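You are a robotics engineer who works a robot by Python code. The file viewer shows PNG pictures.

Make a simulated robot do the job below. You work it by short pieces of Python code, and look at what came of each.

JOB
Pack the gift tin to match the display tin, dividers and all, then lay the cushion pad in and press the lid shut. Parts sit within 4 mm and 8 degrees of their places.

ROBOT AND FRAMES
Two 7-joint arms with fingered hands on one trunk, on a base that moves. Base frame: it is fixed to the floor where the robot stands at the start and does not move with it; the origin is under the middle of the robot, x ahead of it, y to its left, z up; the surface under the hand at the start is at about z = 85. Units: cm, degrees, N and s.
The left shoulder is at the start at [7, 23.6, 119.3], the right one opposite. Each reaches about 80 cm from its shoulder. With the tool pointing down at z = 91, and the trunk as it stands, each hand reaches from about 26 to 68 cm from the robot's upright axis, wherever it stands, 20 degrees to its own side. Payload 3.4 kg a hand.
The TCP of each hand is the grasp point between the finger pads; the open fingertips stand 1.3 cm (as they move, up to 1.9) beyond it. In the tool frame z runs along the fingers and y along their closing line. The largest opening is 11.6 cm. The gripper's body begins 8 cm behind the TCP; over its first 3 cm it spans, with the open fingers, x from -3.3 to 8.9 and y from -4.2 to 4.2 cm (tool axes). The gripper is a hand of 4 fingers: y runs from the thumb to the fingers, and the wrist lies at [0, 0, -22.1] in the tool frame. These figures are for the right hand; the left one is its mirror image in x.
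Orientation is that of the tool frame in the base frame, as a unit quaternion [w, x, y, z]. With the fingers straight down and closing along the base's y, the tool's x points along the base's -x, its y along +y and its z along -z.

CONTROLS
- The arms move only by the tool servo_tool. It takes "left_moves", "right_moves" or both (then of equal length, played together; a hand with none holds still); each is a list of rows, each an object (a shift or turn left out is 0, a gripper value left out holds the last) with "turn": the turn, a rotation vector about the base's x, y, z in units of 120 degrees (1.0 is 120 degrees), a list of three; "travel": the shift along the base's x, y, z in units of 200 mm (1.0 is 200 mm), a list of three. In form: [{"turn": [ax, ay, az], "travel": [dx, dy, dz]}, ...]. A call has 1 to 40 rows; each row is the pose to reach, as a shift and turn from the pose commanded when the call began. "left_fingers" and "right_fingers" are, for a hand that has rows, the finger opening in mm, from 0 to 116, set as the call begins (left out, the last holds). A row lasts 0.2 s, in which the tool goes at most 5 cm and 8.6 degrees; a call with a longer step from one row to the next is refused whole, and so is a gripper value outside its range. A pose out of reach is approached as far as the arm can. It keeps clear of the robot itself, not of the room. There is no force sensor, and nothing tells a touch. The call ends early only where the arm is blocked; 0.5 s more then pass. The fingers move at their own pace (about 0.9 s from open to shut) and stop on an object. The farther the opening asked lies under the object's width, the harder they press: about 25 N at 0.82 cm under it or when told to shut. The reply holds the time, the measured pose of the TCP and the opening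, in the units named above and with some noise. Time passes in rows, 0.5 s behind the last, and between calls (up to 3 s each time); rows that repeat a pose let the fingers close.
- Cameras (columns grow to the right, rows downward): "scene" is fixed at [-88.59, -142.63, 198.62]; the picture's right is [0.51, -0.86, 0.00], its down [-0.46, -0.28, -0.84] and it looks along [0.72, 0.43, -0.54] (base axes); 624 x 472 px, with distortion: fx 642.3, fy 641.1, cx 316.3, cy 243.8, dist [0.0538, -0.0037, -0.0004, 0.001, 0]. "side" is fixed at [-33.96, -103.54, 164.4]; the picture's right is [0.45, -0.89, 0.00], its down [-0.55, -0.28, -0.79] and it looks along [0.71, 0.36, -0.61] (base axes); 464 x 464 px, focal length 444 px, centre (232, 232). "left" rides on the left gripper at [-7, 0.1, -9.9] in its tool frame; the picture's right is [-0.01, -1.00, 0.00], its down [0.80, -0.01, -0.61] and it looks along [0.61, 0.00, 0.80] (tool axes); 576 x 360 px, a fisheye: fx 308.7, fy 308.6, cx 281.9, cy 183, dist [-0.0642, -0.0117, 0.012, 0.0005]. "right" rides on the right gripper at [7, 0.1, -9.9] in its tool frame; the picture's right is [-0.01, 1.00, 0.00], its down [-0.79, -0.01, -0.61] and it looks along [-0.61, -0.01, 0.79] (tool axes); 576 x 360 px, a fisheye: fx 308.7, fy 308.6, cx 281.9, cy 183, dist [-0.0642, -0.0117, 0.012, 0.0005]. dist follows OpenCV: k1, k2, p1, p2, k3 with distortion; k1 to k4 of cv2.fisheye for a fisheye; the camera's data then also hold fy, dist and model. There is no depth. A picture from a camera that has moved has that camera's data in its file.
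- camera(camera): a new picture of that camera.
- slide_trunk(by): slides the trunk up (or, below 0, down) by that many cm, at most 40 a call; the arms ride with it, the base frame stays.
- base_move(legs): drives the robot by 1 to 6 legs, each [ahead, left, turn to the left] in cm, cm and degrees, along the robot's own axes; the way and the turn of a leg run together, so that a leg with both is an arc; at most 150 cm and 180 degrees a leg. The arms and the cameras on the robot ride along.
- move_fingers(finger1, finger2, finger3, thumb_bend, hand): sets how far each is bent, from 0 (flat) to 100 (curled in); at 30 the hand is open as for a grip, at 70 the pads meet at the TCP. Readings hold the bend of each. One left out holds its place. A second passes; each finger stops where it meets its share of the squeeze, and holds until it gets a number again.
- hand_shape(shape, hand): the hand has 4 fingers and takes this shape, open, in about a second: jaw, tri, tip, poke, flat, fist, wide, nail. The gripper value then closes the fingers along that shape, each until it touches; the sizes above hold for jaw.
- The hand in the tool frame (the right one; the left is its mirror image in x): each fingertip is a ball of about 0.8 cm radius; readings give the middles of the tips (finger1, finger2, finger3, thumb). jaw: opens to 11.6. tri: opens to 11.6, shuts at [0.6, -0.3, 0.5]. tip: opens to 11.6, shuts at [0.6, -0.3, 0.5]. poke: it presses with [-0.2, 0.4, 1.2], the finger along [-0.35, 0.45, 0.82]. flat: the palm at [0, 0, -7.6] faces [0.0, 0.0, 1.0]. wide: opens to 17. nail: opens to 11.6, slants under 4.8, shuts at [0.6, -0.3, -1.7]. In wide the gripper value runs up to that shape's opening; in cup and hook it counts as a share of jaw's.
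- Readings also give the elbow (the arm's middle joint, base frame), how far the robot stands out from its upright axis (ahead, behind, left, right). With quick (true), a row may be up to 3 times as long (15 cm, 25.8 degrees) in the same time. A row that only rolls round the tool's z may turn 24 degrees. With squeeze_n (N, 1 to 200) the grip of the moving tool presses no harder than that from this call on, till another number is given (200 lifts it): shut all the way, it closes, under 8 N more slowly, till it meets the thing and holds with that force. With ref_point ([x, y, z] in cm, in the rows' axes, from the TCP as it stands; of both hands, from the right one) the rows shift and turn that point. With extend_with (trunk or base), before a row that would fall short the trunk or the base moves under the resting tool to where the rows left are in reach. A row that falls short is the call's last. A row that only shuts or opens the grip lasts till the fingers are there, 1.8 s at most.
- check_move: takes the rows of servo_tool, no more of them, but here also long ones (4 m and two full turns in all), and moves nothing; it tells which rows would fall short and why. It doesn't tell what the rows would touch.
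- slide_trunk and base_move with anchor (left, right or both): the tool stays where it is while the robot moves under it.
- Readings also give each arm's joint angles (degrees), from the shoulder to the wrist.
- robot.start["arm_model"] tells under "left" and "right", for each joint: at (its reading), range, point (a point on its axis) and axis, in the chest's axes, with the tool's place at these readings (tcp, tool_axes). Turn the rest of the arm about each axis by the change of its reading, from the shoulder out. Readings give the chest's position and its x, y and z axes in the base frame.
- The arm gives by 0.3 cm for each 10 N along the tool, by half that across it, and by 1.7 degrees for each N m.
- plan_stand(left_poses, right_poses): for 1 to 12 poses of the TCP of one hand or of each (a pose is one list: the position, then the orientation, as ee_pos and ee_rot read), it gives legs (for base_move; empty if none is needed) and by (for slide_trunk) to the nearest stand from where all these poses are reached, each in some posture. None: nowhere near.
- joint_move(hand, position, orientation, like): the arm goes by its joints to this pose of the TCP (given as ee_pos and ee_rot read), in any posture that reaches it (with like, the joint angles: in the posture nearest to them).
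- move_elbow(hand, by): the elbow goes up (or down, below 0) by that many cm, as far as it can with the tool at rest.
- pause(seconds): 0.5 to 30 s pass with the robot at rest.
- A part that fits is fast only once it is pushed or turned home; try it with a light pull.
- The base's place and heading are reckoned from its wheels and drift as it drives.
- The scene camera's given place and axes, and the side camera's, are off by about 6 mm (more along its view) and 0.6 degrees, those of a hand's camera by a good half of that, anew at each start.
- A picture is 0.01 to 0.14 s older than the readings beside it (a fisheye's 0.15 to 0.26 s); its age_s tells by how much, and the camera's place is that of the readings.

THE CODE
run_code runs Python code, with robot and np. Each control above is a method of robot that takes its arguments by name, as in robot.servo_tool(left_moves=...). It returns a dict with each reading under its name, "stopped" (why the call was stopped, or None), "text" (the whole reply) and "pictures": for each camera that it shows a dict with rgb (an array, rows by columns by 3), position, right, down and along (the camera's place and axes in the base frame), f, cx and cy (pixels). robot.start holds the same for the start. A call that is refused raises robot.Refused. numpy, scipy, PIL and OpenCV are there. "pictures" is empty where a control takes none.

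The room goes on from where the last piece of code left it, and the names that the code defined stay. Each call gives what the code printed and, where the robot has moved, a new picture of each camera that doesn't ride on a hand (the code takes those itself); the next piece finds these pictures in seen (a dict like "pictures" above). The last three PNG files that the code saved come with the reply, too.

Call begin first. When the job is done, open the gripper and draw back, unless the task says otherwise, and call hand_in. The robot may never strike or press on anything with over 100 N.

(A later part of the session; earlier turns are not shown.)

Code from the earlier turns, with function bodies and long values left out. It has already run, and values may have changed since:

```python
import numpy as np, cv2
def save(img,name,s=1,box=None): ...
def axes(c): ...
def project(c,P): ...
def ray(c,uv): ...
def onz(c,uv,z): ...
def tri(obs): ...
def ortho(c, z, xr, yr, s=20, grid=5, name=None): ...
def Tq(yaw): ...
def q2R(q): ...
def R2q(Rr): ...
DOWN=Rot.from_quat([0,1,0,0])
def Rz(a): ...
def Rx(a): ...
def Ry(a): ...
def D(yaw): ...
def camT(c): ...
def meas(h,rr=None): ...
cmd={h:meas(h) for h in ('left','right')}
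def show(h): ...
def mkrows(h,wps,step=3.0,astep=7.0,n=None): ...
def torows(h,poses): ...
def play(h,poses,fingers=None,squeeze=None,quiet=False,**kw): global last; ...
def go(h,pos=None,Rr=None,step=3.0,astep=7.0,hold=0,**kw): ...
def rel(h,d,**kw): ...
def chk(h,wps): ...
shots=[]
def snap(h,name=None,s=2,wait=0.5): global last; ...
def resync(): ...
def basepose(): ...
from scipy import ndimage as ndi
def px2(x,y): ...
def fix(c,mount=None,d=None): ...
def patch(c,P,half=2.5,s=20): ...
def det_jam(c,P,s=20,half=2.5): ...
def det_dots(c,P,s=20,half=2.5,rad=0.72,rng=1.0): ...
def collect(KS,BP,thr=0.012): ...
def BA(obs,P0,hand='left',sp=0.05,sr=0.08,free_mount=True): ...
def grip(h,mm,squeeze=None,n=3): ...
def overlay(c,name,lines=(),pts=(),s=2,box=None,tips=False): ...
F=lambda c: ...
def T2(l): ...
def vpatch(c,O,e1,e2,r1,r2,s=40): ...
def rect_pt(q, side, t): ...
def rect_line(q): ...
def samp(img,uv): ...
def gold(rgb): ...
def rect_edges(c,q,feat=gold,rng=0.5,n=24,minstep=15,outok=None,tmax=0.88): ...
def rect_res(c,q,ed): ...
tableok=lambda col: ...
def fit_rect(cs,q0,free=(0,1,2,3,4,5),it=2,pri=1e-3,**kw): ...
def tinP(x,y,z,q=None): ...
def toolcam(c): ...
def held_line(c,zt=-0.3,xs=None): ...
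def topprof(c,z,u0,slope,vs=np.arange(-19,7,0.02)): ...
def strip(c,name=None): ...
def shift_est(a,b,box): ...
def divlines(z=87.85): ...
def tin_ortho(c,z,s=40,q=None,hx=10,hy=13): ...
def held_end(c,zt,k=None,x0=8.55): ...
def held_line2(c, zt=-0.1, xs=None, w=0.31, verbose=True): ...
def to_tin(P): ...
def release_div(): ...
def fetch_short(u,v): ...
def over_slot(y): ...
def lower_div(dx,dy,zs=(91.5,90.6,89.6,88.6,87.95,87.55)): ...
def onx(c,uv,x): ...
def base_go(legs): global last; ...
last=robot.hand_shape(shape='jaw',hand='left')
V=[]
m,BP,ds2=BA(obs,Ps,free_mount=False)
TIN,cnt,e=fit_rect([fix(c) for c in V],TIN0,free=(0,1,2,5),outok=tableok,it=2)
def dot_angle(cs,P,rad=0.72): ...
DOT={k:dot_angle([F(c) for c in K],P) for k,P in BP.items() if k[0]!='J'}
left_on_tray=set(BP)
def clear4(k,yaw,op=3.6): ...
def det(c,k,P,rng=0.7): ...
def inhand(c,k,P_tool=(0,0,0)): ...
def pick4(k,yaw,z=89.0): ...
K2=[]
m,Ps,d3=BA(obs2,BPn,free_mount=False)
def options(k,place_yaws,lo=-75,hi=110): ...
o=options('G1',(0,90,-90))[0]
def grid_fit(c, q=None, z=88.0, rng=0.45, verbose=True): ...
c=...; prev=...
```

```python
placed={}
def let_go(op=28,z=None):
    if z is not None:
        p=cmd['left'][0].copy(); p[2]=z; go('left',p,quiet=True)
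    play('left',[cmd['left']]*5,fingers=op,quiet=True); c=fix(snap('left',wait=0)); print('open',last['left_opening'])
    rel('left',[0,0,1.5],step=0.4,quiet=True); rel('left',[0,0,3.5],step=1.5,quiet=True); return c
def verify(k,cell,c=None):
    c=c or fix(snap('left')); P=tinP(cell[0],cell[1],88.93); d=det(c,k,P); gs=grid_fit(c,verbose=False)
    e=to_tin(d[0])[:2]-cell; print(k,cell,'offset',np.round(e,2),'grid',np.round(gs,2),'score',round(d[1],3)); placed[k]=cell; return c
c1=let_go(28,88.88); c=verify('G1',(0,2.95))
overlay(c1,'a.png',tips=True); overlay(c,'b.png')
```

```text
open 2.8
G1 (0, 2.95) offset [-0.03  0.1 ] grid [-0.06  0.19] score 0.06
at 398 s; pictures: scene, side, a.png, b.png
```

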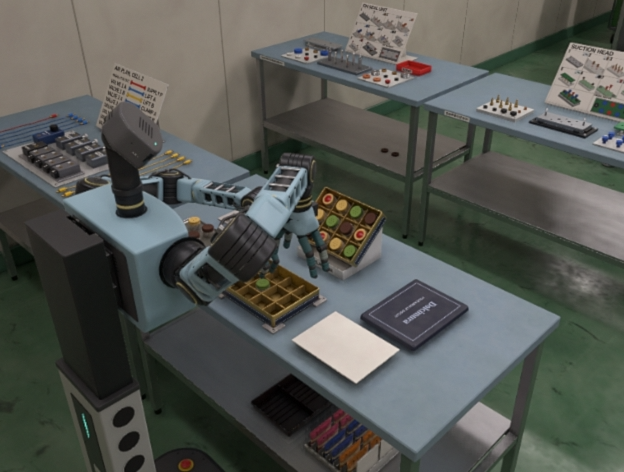

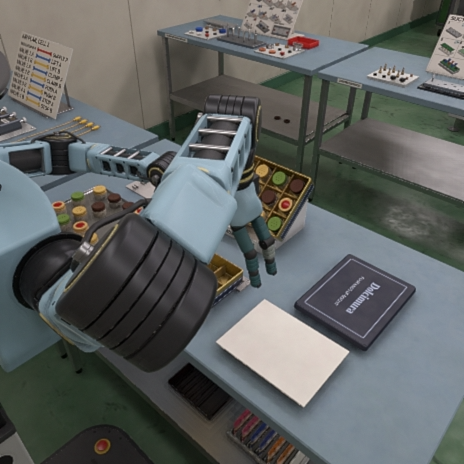

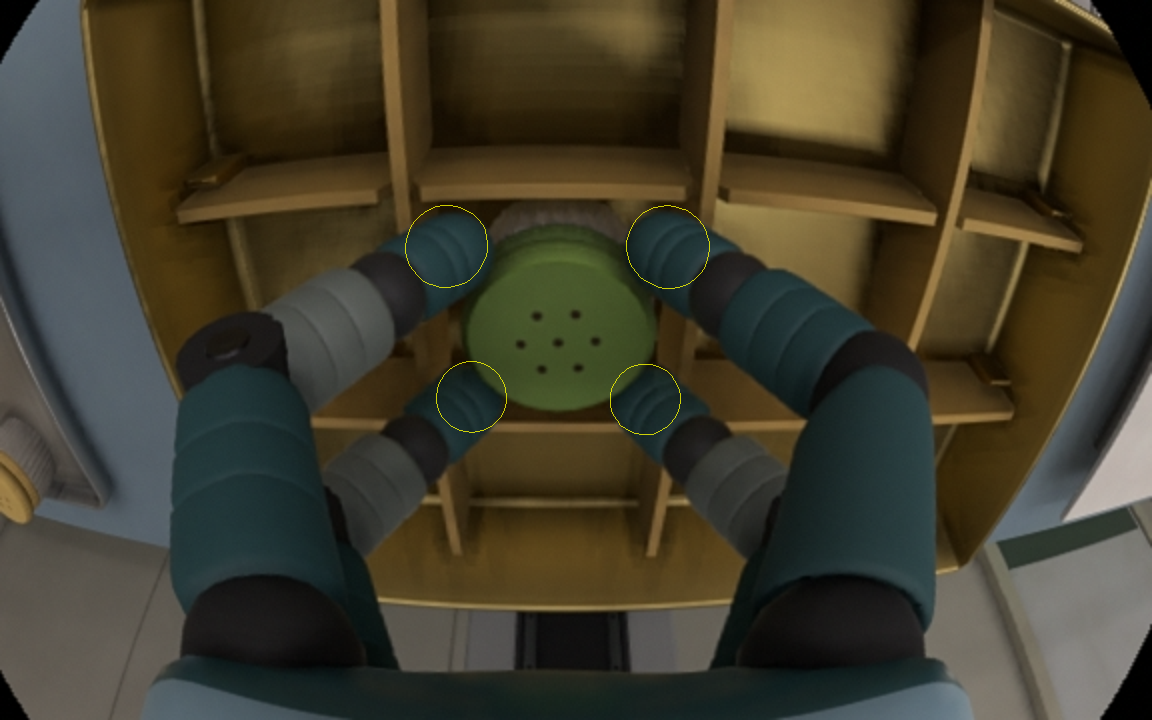

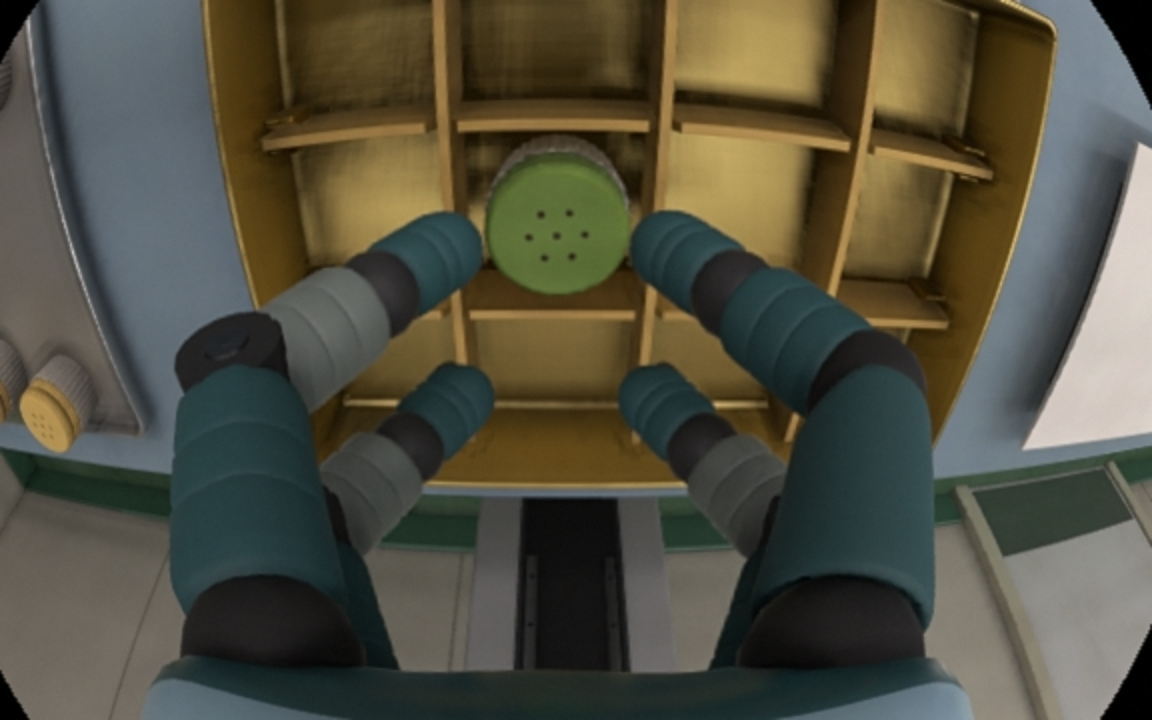

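```python
def place4(k,cell,q,bias=(0,0)):
    yaw=q+TIN[2]; p=cmd['left'][0]
    go('left',[48,-26,98],D((yaw+np.degrees((cmd['left'][1]*DOWN.inv()).as_rotvec()[2]))/2),quiet=True)
    go('left',tinP(*cell,97),D(yaw),quiet=True); go('left',tinP(*cell,93.5),step=1.5,quiet=True)
    c=fix(snap('left')); ih=inhand(c,k); assert ih is not None and np.hypot(*ih[0][:2])<0.35,ih
    gs=np.nan_to_num(grid_fit(c)); assert np.abs(gs).max()<0.35
    t=np.array(cell)+bias+0.7*gs-0.5*Rz(-TIN[2]).apply(ih[0])[:2]
    go('left',tinP(*t,90.6),step=0.8,quiet=True); c2=fix(snap('left')); gs=grid_fit(c2); ih=inhand(c2,k); print('in hand',ih)
    gs=np.nan_to_num(gs); assert np.abs(gs).max()<0.35
    t=np.array(cell)+bias+0.8*gs-0.5*Rz(-TIN[2]).apply(ih[0])[:2]
    go('left',tinP(*t,89.5),step=0.4,quiet=True); go('left',tinP(*t,88.85),step=0.2,quiet=True)
    c3=fix(snap('left')); dz=meas('left')[0][2]-88.85; print('dz %.2f'%dz,'in hand',inhand(c3,k)); assert dz<0.4
    c4=let_go(27); c5=verify(k,cell); return c4,c5
def do4(k,cell,qs,bias=(0,0)):
    o=options(k,qs)[0]; print(k,o); P=BP[k]
    p=cmd['left'][0].copy(); p[2]=98; go('left',p,quiet=True); go('left',[P[0],P[1]-3,99],D(o[1]),quiet=True)
    pick4(k,o[1]); return place4(k,cell,o[2],bias)
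for k in sorted(left_on_tray): print(k,options(k,(0,))[0],options(k,(90,-90))[0])
c4,c5=do4('Y3',(-5.9,-2.95),(0,),(0.06,0)); overlay(c4,'a.png'); overlay(c5,'b.png')
```

```text
C1 (np.float64(1.73), 5.7, 0) (np.float64(0.86), 95.7, 90)
C2 (np.float64(0.33), -62.8, 0) (np.float64(1.02), 87.2, 90)
C3 (np.float64(0.29), -34.4, 0) (np.float64(0.94), -4.4, -90)
G2 (np.float64(2.15), -1.3, 0) (np.float64(1.04), 88.7, 90)
G3 (np.float64(0.26), 86.7, 0) (np.float64(1.14), -3.3, -90)
J1 (np.float64(0.99), -75.0, 0) (np.float64(1.17), 90.0, 90)
J2 (np.float64(1.37), 0.0, 0) (np.float64(1.57), 90.0, 90)
J3 (np.float64(0.84), 0.0, 0) (np.float64(2.04), 90.0, 90)
Y1 (np.float64(1.36), 15.2, 0) (np.float64(0.72), 105.2, 90)
Y2 (np.float64(0.62), 1.9, 0) (np.float64(0.21), -28.1, -90)
Y3 (np.float64(1.0), -3.5, 0) (np.float64(2.23), 86.5, 90)
Y3 (np.float64(1.0), -3.5, 0)
clearance 1.0
seen [-0.085 -0.053  0.025] 0.06
opening 2.11 [-1.88  1.66  0.36  1.87  1.89  0.36  1.96 -1.92  0.52 -1.83 -1.6   0.39]
in hand (array([-0.093,  0.032,  0.   ]), np.float64(0.06)) 2.0
grid shift [(np.float64(-0.11), 23), (np.float64(0.15), 21)]
grid shift [(np.float64(-0.16), 23), (np.float64(0.2), 17)]
in hand (array([-0.072,  0.026,  0.   ]), np.float64(0.06))
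dz 0.06 in hand (array([-0.102, -0.006,  0.   ]), np.float64(0.06))
open 2.67
Y3 (-5.9, -2.95) offset [-0.15  0.13] grid [-0.12  0.19] score 0.06
at 427 s; pictures: scene, side, a.png, b.png
```

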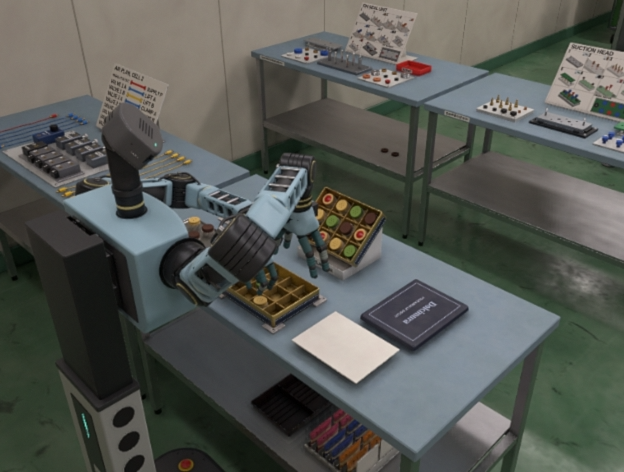

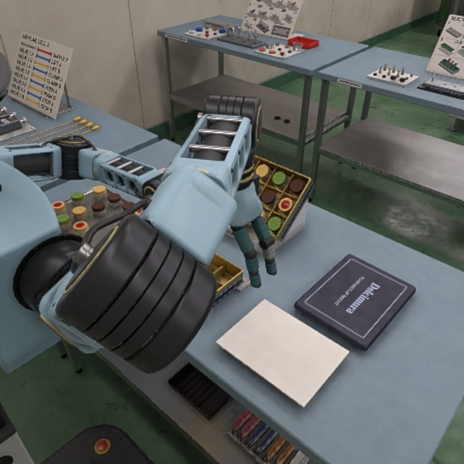

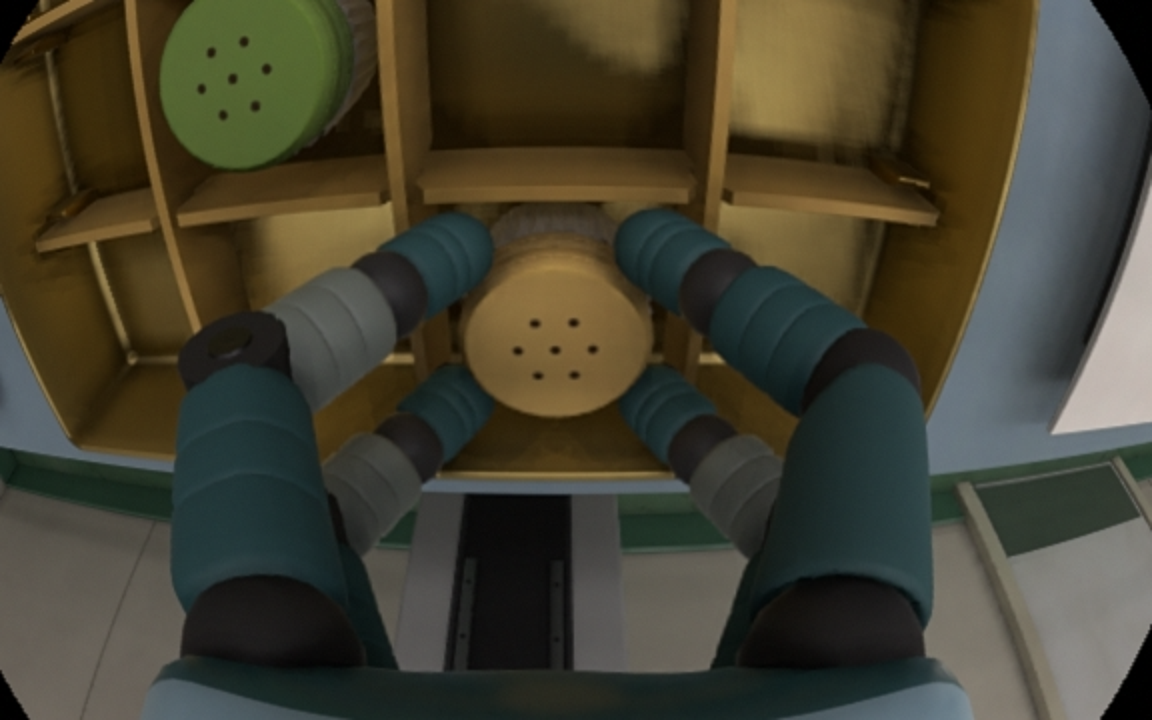

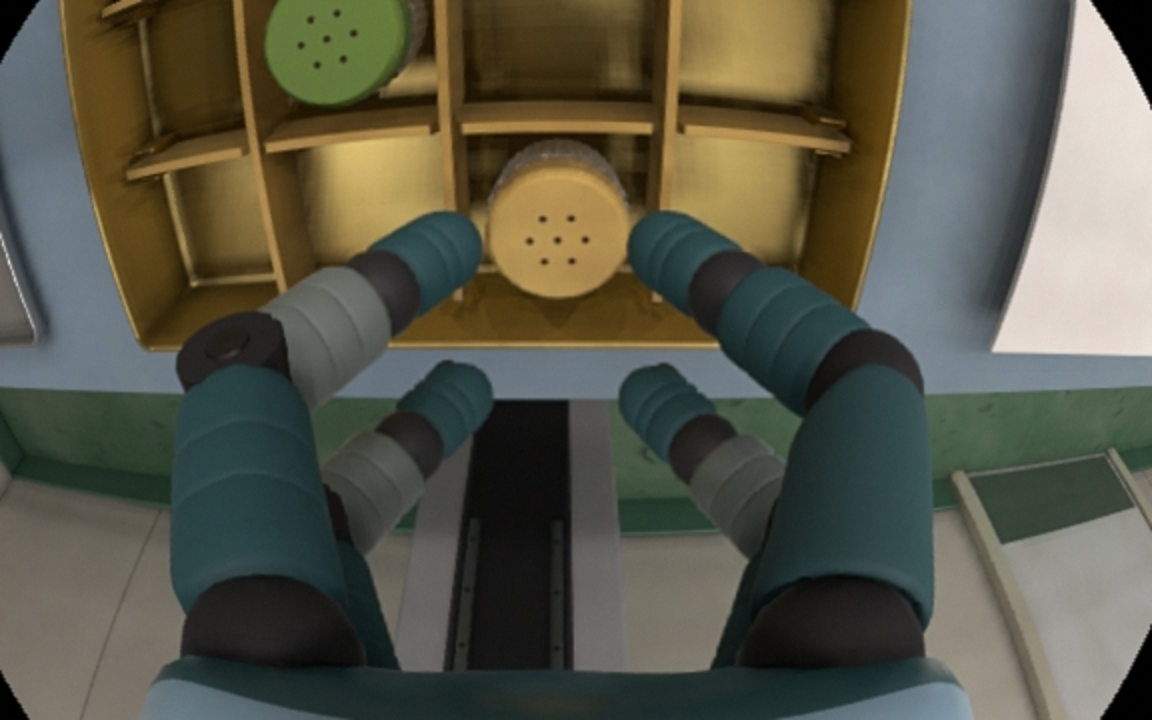

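```python
c4,c5=do4('J3',(-5.9,2.95),(0,),(0.06,0)); overlay(c5,'a.png')
c4,c5=do4('Y2',(5.9,2.95),(0,),(-0.06,0)); overlay(c5,'b.png')
```

```text
J3 (np.float64(1.26), 0.0, 0)
clearance 1.26
seen [0.077 0.032 0.067] 1.2918992595599217
opening 1.9 [-1.92  1.66  0.35  1.87  1.74  0.48  1.88 -1.67  0.45 -1.89 -1.72  0.49]
in hand (array([ 0.065, -0.014,  0.   ]), np.float64(1.287735768757765)) 1.89
grid shift [(np.float64(-0.18), 22), (np.float64(0.16), 22)]
grid shift [(np.float64(-0.13), 24), (np.float64(0.11), 21)]
in hand (array([ 0.087, -0.018,  0.   ]), np.float64(1.2866663552935136))
dz 0.06 in hand (array([ 0.061, -0.008,  0.   ]), np.float64(1.2901148673041132))
open 2.68
J3 (-5.9, 2.95) offset [0.   0.13] grid [-0.09  0.17] score 1.287
Y2 (np.float64(0.62), 1.9, 0)
clearance 0.62
seen [ 0.012  0.088 -0.015] 0.06
opening 2.04 [-1.92  1.8   0.43  1.83  1.67  0.38  1.89 -1.71  0.42 -1.89 -1.76  0.37]
in hand (array([-0.007, -0.041,  0.   ]), np.float64(0.06)) 2.11
grid shift [(np.float64(-0.04), 9), (np.float64(0.15), 24)]
grid shift [(np.float64(-0.02), 9), (np.float64(0.15), 21)]
in hand (array([-0.001, -0.02 ,  0.   ]), np.float64(0.06))
dz 0.01 in hand (array([ 0.001, -0.013,  0.   ]), np.float64(0.06))
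open 2.6
Y2 (5.9, 2.95) offset [-0.12  0.08] grid [-0.09  0.12] score 0.06
at 487 s; pictures: scene, side, a.png, b.png
```

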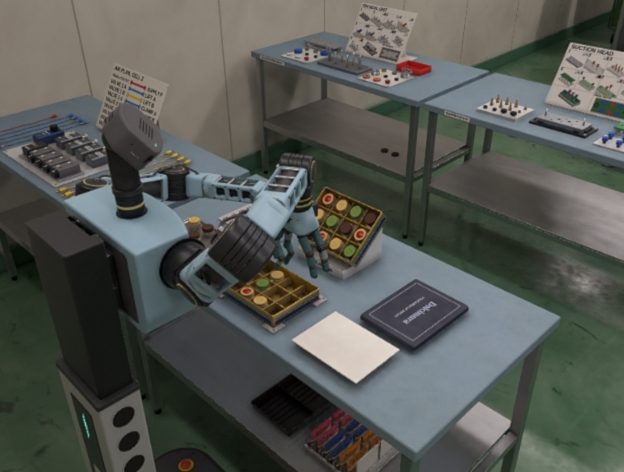

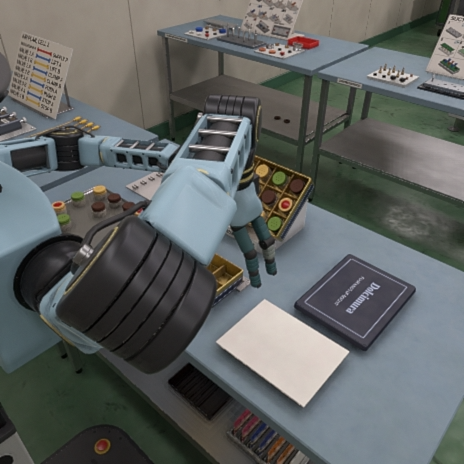

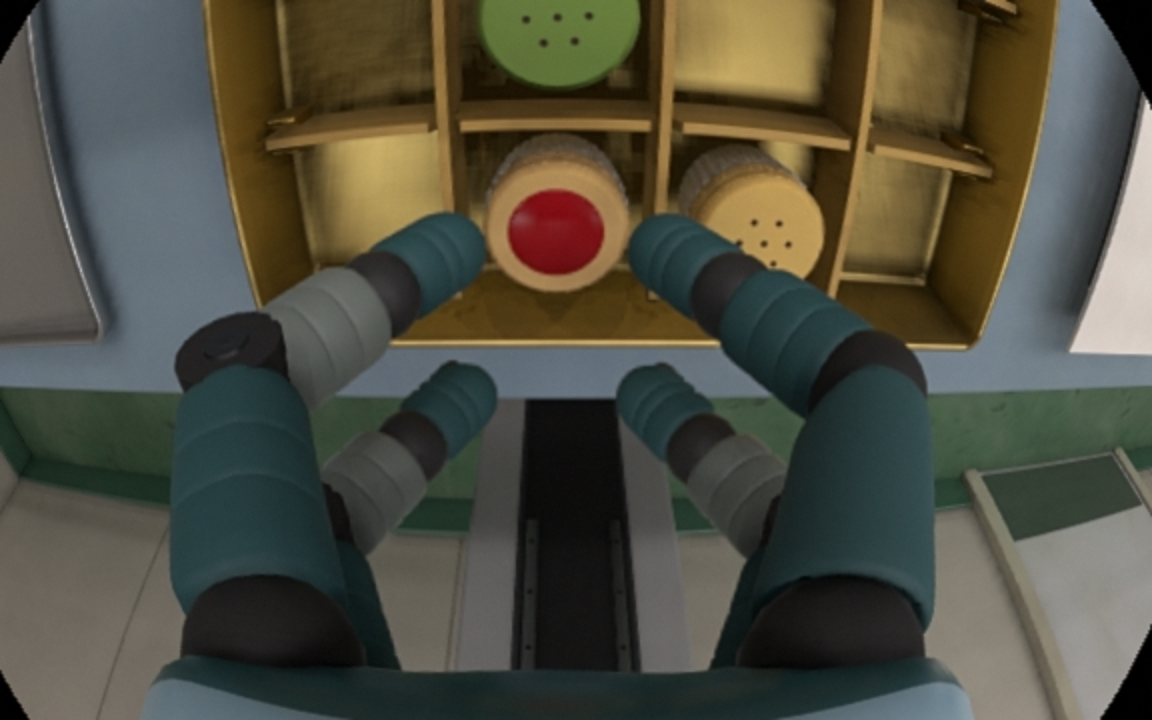

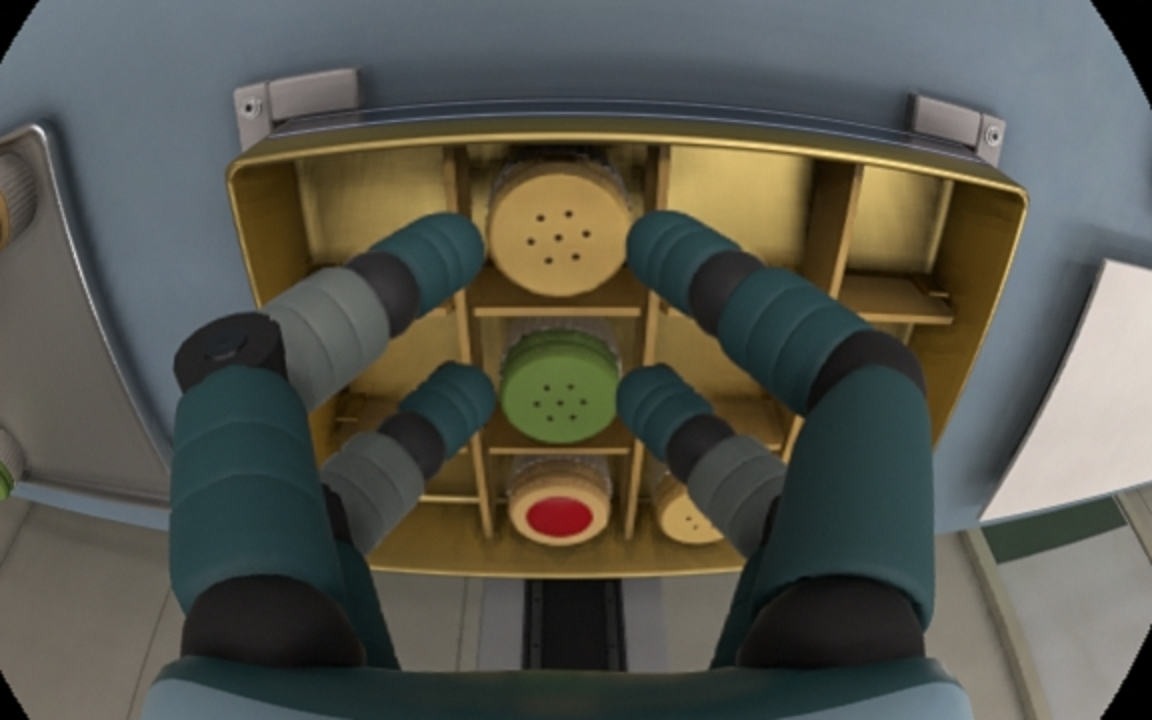

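```python
def dots_in_tin(c,P): 
    a,w=dot_angle([c],P); return round((a-TIN[2]-30+30)%60-30,1),round(w)
cF=fix(shots[-1])
for k in ('Y2','G1'): print(k,dots_in_tin(cF,tinP(*placed[k],88.93)))
for i in range(len(shots)-7,len(shots)):
    c=fix(shots[i]); p,Rr=c['cmd']; P=p.copy(); 
    if i==len(shots)-7: P[2]=89.0
    if i==len(shots)-1: P[2]=88.93
    try: print(i,p,dot_angle([c],P))
    except Exception as ex: print(i,ex)
```

```text
Y2 (np.float64(9.2), 29)
G1 (np.float64(4.0), 23)
127 [44.856 -1.381 92.5  ] (np.float64(32.01083501499721), np.float64(31.070528876551418))
128 [44.865 -1.32  96.   ] (np.float64(39.03233715835408), np.float64(32.941030221294156))
129 [ 54.084 -40.457  93.5  ] (np.float64(38.11806978675179), np.float64(32.78999858463822))
130 [ 53.986 -40.341  90.6  ] (np.float64(38.28548082221779), np.float64(32.257104249341154))
131 [ 54.008 -40.328  88.85 ] (np.float64(38.310345847188756), np.float64(32.93545011552335))
132 [ 54.008 -40.328  88.85 ] (np.float64(39.50512476750371), np.float64(31.82715817661756))
133 [ 54.008 -40.328  93.85 ] (np.float64(39.88690208441916), np.float64(28.972966651942848))
at 487 s; pictures: none, as the robot has not moved
```

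```python
t=np.array([5.9-0.15,2.95+0.1])
go('left',tinP(*t,90.6),D(TIN[2]+2.5),step=1.0,quiet=True); go('left',tinP(*t,89.0),step=0.4,quiet=True)
play('left',[cmd['left']]*6,fingers=0,squeeze=6,quiet=True); print(last['left_opening'])
rel('left',[0,0,0.3],step=0.3,quiet=True); c=fix(snap('left')); a=dots_in_tin(c,c['cmd'][0]); print(a,inhand(c,'Y2'))
go('left',tinP(*t,89.3),D(TIN[2]+max(-3.5,2.5-a[0])),astep=2,quiet=True); go('left',tinP(*t,88.85),step=0.2,quiet=True)
let_go(27); c=verify('Y2',(5.9,2.95)); print(dots_in_tin(c,tinP(5.9,2.95,88.93))); overlay(c,'a.png')
def place4(k,cell,q,bias=(0,0)):
    yaw=q+TIN[2]
    go('left',[48,-26,98],D((yaw+np.degrees((cmd['left'][1]*DOWN.inv()).as_rotvec()[2]))/2),quiet=True)
    go('left',tinP(*cell,97),D(yaw),quiet=True); go('left',tinP(*cell,93.5),step=1.5,quiet=True)
    c=fix(snap('left')); ih=inhand(c,k); assert ih is not None and np.hypot(*ih[0][:2])<0.35,ih
    if k[0]!='J':
        a=dots_in_tin(c,c['cmd'][0]+ih[0]); print('dots',a); yaw-=np.clip(a[0]+1,-3,3)
    gs=np.nan_to_num(grid_fit(c)); assert np.abs(gs).max()<0.35
    t=np.array(cell)+bias+0.7*gs-0.5*Rz(-TIN[2]).apply(ih[0])[:2]
    go('left',tinP(*t,90.6),D(yaw),step=0.8,quiet=True); c2=fix(snap('left')); gs=grid_fit(c2); ih=inhand(c2,k); print('in hand',ih)
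    gs=np.nan_to_num(gs); assert np.abs(gs).max()<0.35
    t=np.array(cell)+bias+0.8*gs-0.5*Rz(-TIN[2]).apply(ih[0])[:2]
    go('left',tinP(*t,89.5),step=0.4,quiet=True); go('left',tinP(*t,88.85),step=0.2,quiet=True)
    c3=fix(snap('left')); dz=meas('left')[0][2]-88.85; print('dz %.2f'%dz,'in hand',inhand(c3,k)); assert dz<0.4
    c4=let_go(27); c5=verify(k,cell)
    if k[0]!='J': print('dots',dots_in_tin(c5,tinP(*cell,88.93)))
    return c4,c5
c4,c5=do4('G3',(5.9,-2.95),(0,),(-0.08,0)); overlay(c5,'b.png')
```

```text
2.1
(np.float64(13.1), 34) (array([ 0.028, -0.037,  0.   ]), np.float64(0.06))
open 2.78
Y2 (5.9, 2.95) offset [-0.19  0.05] grid [-0.08  0.18] score 0.06
(np.float64(6.6), 29)
G3 (np.float64(1.43), 26.7, 0)
clearance 1.43
seen [-0.067 -0.032 -0.002] 0.06
opening 2.05 [-1.95  1.68  0.41  1.86  1.73  0.51  1.88 -1.92  0.37 -1.97 -1.82  0.43]
in hand (array([-0.017, -0.083,  0.   ]), np.float64(0.06)) 2.03
dots (np.float64(-1.5), 28)
grid shift [(nan, 2), (np.float64(0.34), 22)]
grid shift [(np.float64(-0.14), 4), (np.float64(0.08), 20)]
in hand (array([-0.077, -0.049,  0.   ]), np.float64(0.06))
dz 0.03 in hand (array([-0.083, -0.046,  0.   ]), np.float64(0.06))
open 2.78
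G3 (5.9, -2.95) offset [-0.47  0.04] grid [ nan 0.11] score 0.041
dots (np.float64(3.0), 6)
at 529 s; pictures: scene, side, a.png, b.png
```

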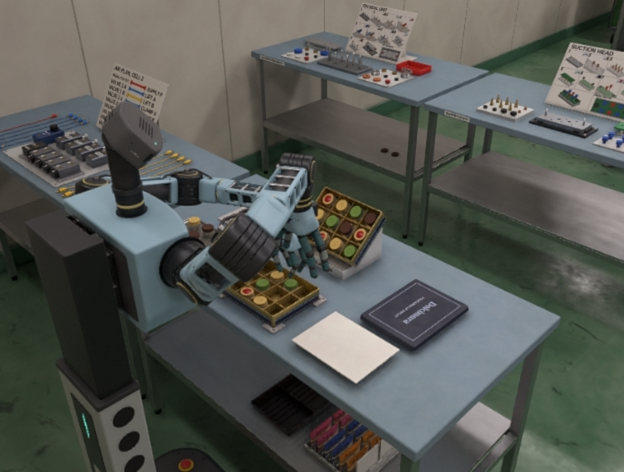

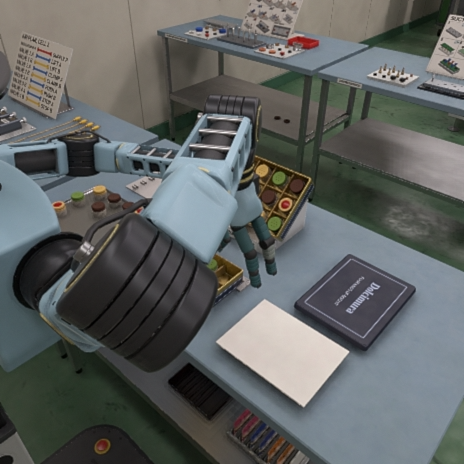

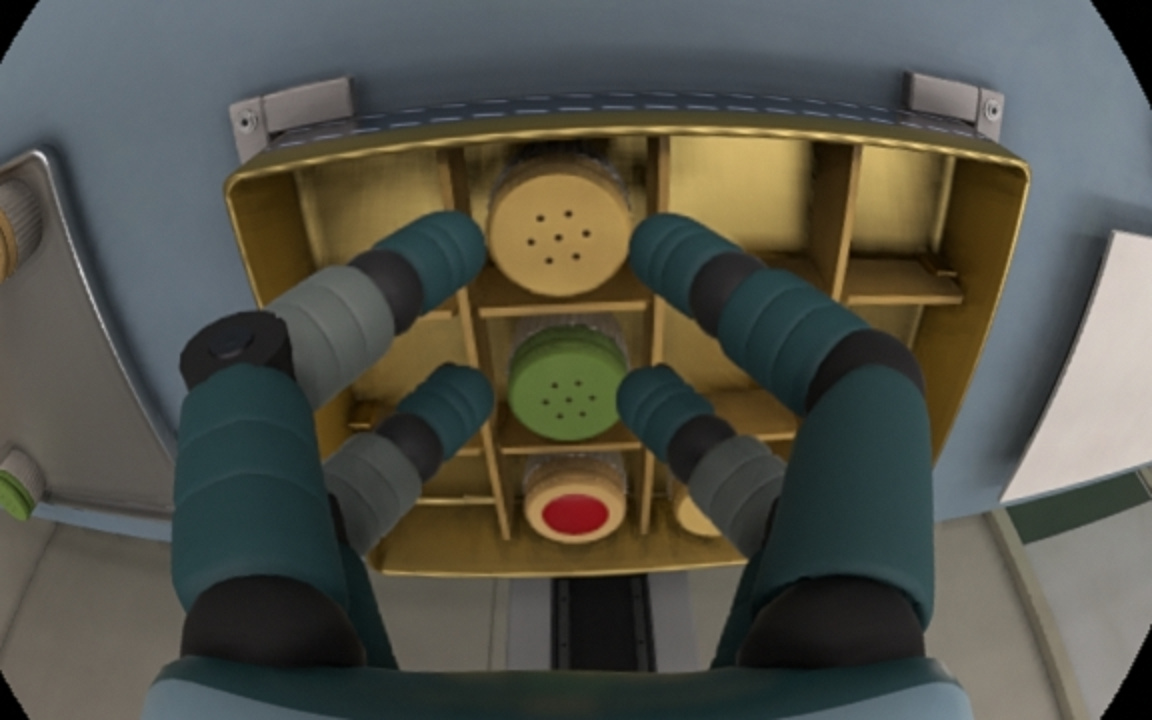

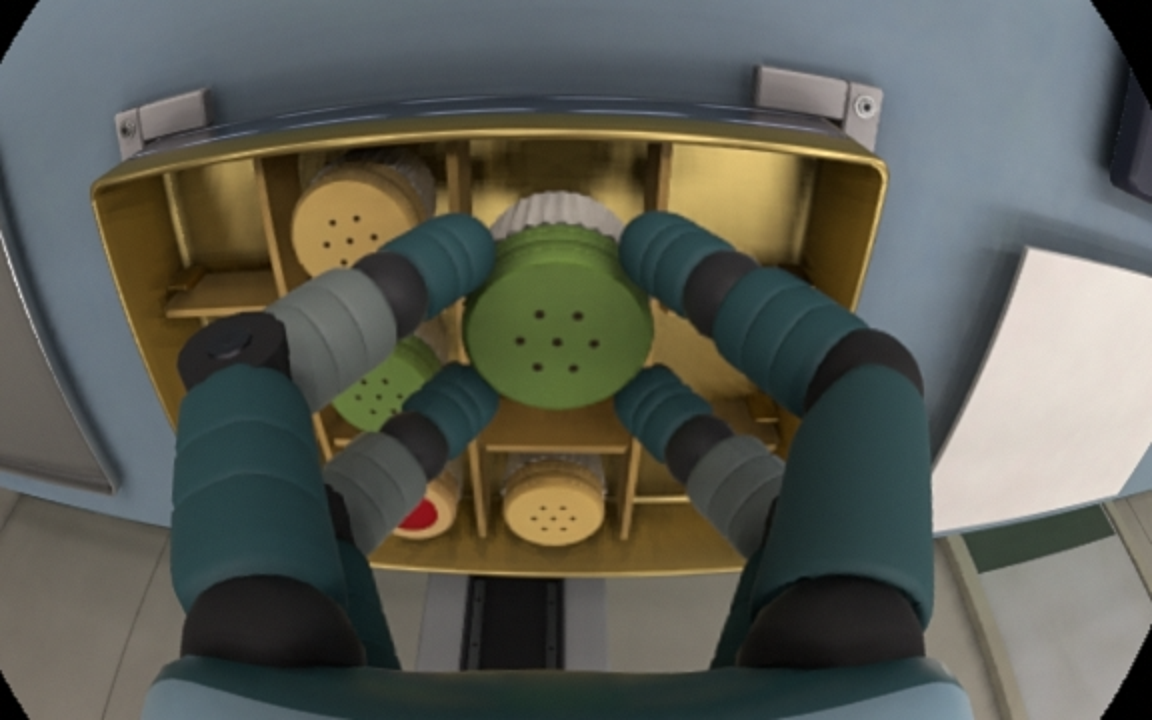

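```python
print(last['left_opening'],last['left_fingertips'],last['left_bend'])
for i in range(len(shots)-3,len(shots)): print(i,shots[i]['tips'].ravel())
play('left',[cmd['left']]*6,fingers=0,squeeze=6,quiet=True); c=fix(snap('left')); print(last['left_opening'],last['left_fingertips'],inhand(c,'G3'))
save(np.vstack([np.hstack([np.array(overlay(fix(shots[i]),None,s=3,box=(170,70,390,250))) for i in ii]) for ii in ((-4,-3),(-2,-1))]),'a.png')
```

```text
2.6 [[-2.02, 1.95, 0.41], [1.95, 2.04, 0.47], [1.95, -2.09, 0.42], [-1.91, -2.01, 0.4]] [62.0, 61.0, 61.0, 61.0]
141 [-1.93  1.73  0.43  1.93  1.89  0.49  1.87 -1.79  0.41 -1.88 -1.71  0.42]
142 [-2.02  1.95  0.41  1.84  2.    0.45  1.95 -2.09  0.42 -1.78 -1.86  0.34]
143 [-2.02  1.95  0.41  1.95  2.04  0.47  1.95 -2.09  0.42 -1.91 -2.01  0.4 ]
0.0 [[-1.97, 0.77, 0.46], [1.89, 0.48, 0.55], [1.91, -0.58, 0.53], [-1.89, -0.41, 0.53]] (array([-0.768, -0.333,  0.   ]), np.float64(0.024836326012944575))
at 532 s; pictures: scene, side, a.png
```

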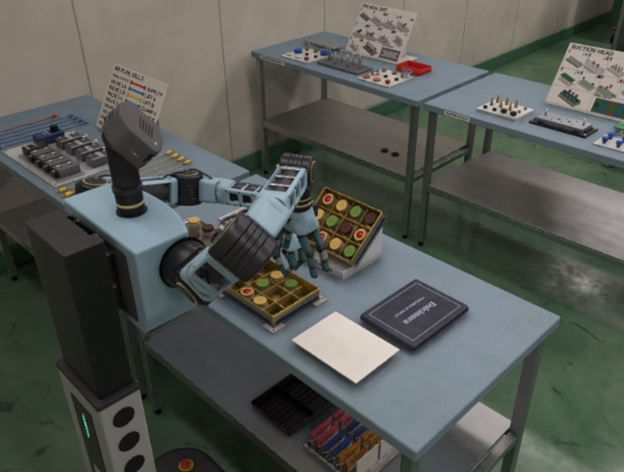

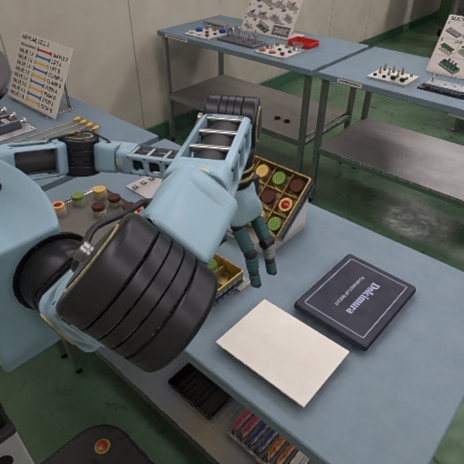

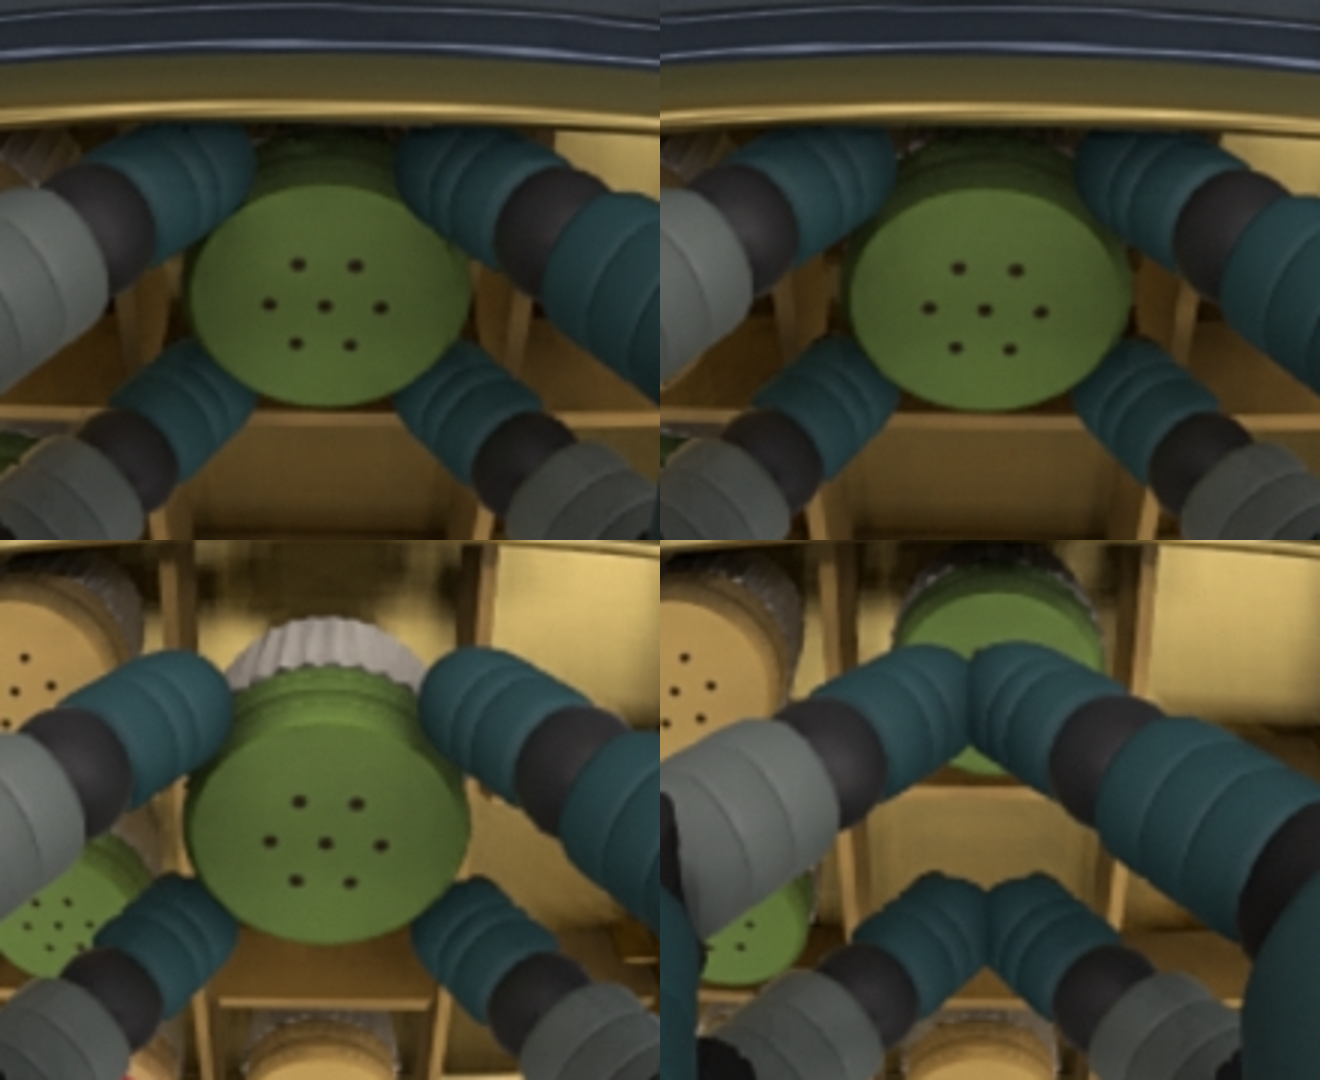

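```python
go('left',tinP(3,-2.95,97),fingers=80,hold=3,quiet=True); c=fix(snap('left','a.png')); verify('G3',(5.9,-2.95),c); print(dots_in_tin(c,tinP(5.9,-2.95,88.93)))
go('left',tinP(5.9,-3,97),D(90),quiet=True); c2=fix(snap('left')); verify('G3',(5.9,-2.95),c2)
P=tinP(5.9,-2.95,88.93); print(tri([(cc,project(cc,det(cc,'G3',P)[0])) for cc in (c,c2)]))
overlay(c2,'b.png',s=4,box=(130,20,430,240))
```

```text
G3 (5.9, -2.95) offset [-0.27 -0.12] grid [-0.14  0.11] score 0.06
(np.float64(-3.3), 24)
G3 (5.9, -2.95) offset [-0.13 -0.16] grid [0.   0.01] score 0.06
(array([ 53.986, -46.45 ,  89.177]), [array([-0.4, -0.7]), array([-0.7,  0.4])])
at 540 s; pictures: scene, side, a.png, b.png
```

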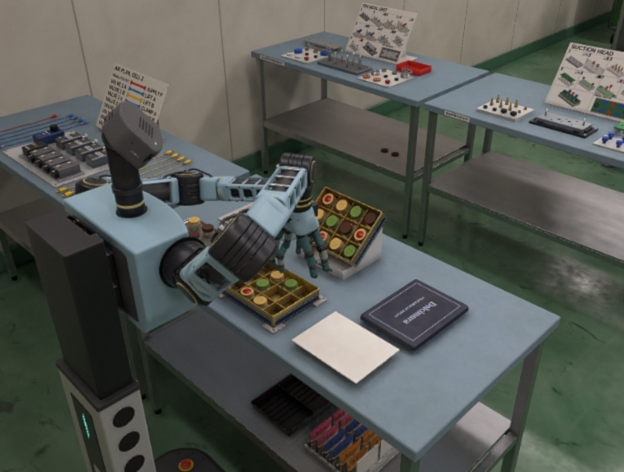

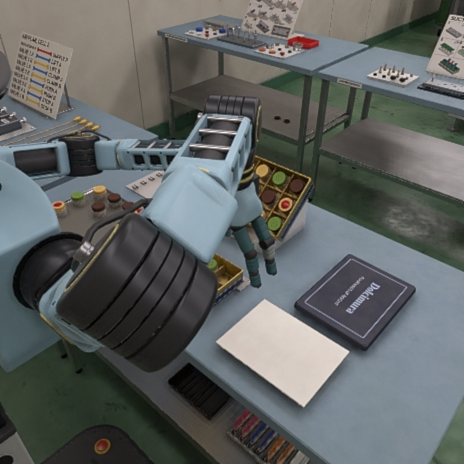

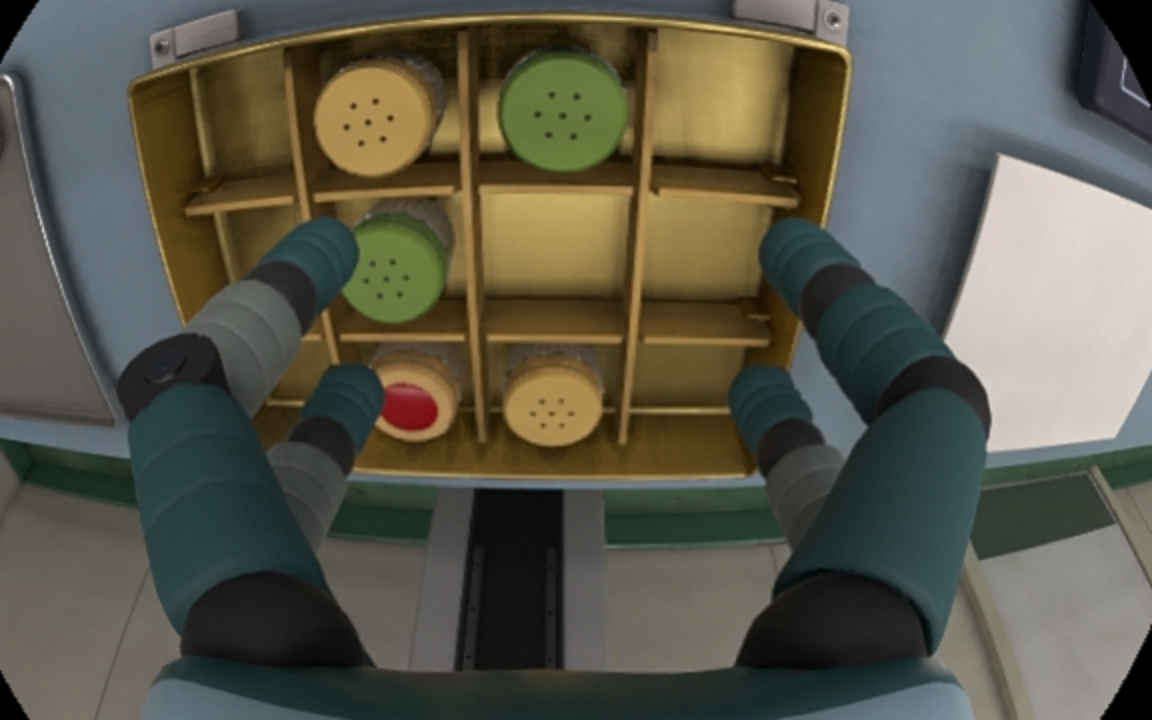

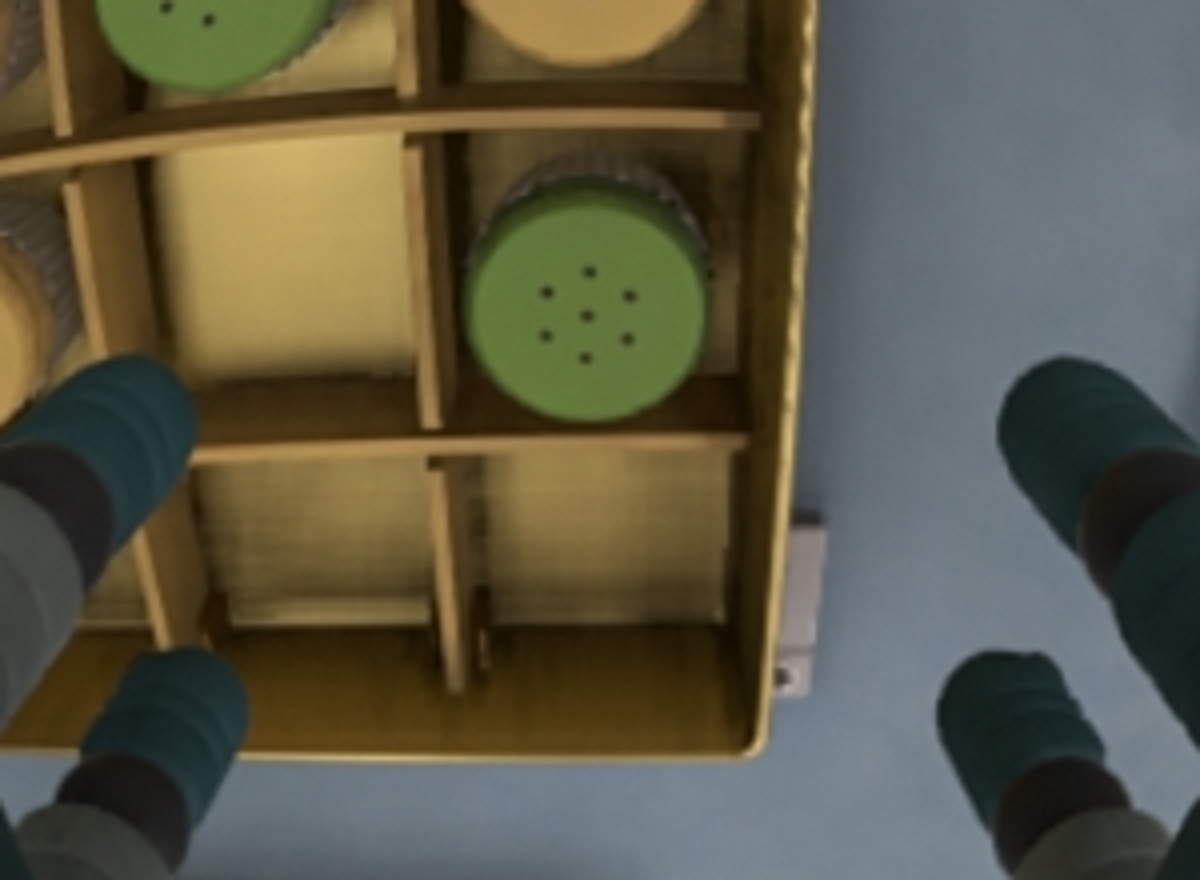

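```python
def let_go(op=28,z=None):
    play('left',[cmd['left']]*6,fingers=28,quiet=True)
    rel('left',[0,0,0.3],step=0.15,quiet=True); play('left',[cmd['left']]*5,fingers=37,quiet=True)
    y=np.abs(np.array(last['left_fingertips'])[:,1]); print('tips y',y); assert y.min()>2.25
    rel('left',[0,0,1.2],step=0.4,quiet=True); rel('left',[0,0,3.5],step=1.5,quiet=True); return None
def recentre(k,cell,off,q=0,bias=(0,0),grid=(-0.1,0.12)):
    t=np.array(cell)+grid+np.array(off)*[0.5,1]
    go('left',tinP(*t,97),D(TIN[2]+q),fingers=37,quiet=True); go('left',tinP(*t,90.6),step=1.5,quiet=True); go('left',tinP(*t,89.25),step=0.4,quiet=True)
    play('left',[cmd['left']]*4,fingers=28,quiet=True); go('left',tinP(*t,89.0),quiet=True)
    play('left',[cmd['left']]*6,fingers=0,squeeze=6,quiet=True); print(last['left_opening']); assert last['left_opening']>1.6
    rel('left',[0,0,0.3],step=0.3,quiet=True); c=fix(snap('left')); ih=inhand(c,k); print('in hand',ih); gs=grid_fit(c)
    t=np.array(cell)+bias+np.array(grid)-0.5*Rz(-TIN[2]).apply(ih[0])[:2]
    go('left',tinP(*t,89.3),quiet=True); go('left',tinP(*t,88.88),step=0.2,quiet=True)
    let_go(); c=verify(k,cell)
    if k[0]!='J': print('dots',dots_in_tin(c,tinP(*cell,88.93)))
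    return c
c=recentre('G3',(5.9,-2.95),(-0.13,-0.2),bias=(-0.02,0)); overlay(c,'a.png')
c4,c5=do4('C1',(0,-2.95),(0,90,-90)); overlay(c5,'b.png')
```

```text
2.63
in hand (array([ 0.328, -0.072,  0.   ]), np.float64(0.06))
grid shift [(np.float64(-0.22), 7), (np.float64(0.07), 20)]
tips y [2.46 2.04 2.19 2.81]
Traceback (most recent call last):
  File "code61", line 18, in <module>
    c=recentre('G3',(5.9,-2.95),(-0.13,-0.2),bias=(-0.02,0)); overlay(c,'a.png')
  File "code61", line 15, in recentre
    let_go(); c=verify(k,cell)
    ~~~~~~^^
  File "code61", line 5, in let_go
    y=np.abs(np.array(last['left_fingertips'])[:,1]); print('tips y',y); assert y.min()>2.25
                                                                                ^^^^^^^^^^^^
AssertionError
at 556 s; pictures: scene, side
```

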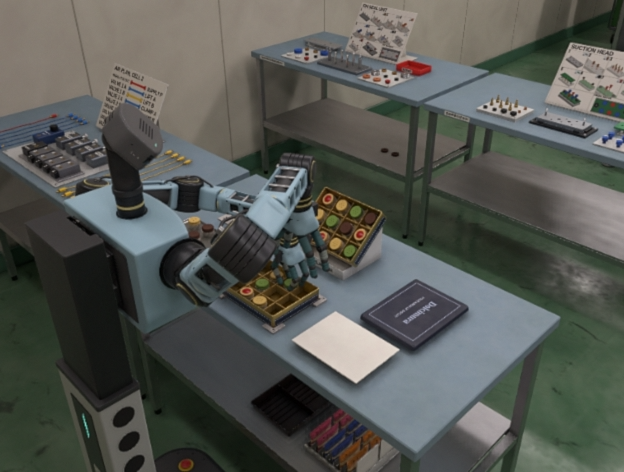

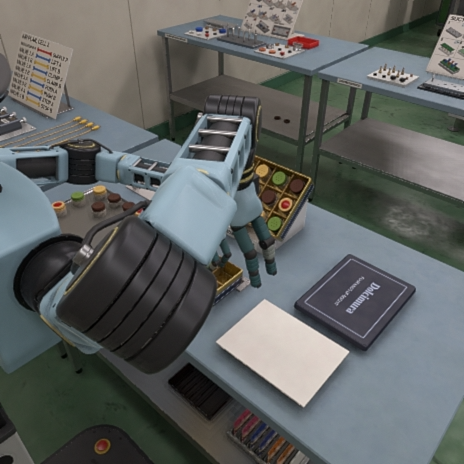

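```python
c=fix(snap('left')); show('left'); print(last['left_fingertips'],last['left_bend'],to_tin(cmd['left'][0]))
print(shots[-2]['tips'])
overlay(fix(shots[-2]),'a.png',s=4,box=(140,50,420,280),tips=True,lines=divlines(88.0)); overlay(c,'b.png',s=4,box=(140,50,420,280),tips=True,lines=divlines(88.0))
```

```text
left pos [ 54.   -46.31  89.09] err [ 0.13 -0.11 -0.09] rot err [ 0.05 -0.34 -0.36] open 3.54 j [72.9, 6.2, -85.3, 72.7, -107.4, 87.5, -22.4] elbow [ 39.4 -19.4 113.7] stop None
[[-1.91, 2.46, 0.42], [1.86, 2.04, 0.42], [1.93, -2.19, 0.43], [-1.91, -2.73, 0.42]] [59.0, 61.0, 61.0, 56.0] [ 5.617 -2.792 89.18 ]
[[-1.91  1.91  0.41]
 [ 1.91  1.58  0.38]
 [ 1.99 -1.62  0.41]
 [-1.82 -2.1   0.44]]
at 557 s; pictures: scene, side, a.png, b.png
```

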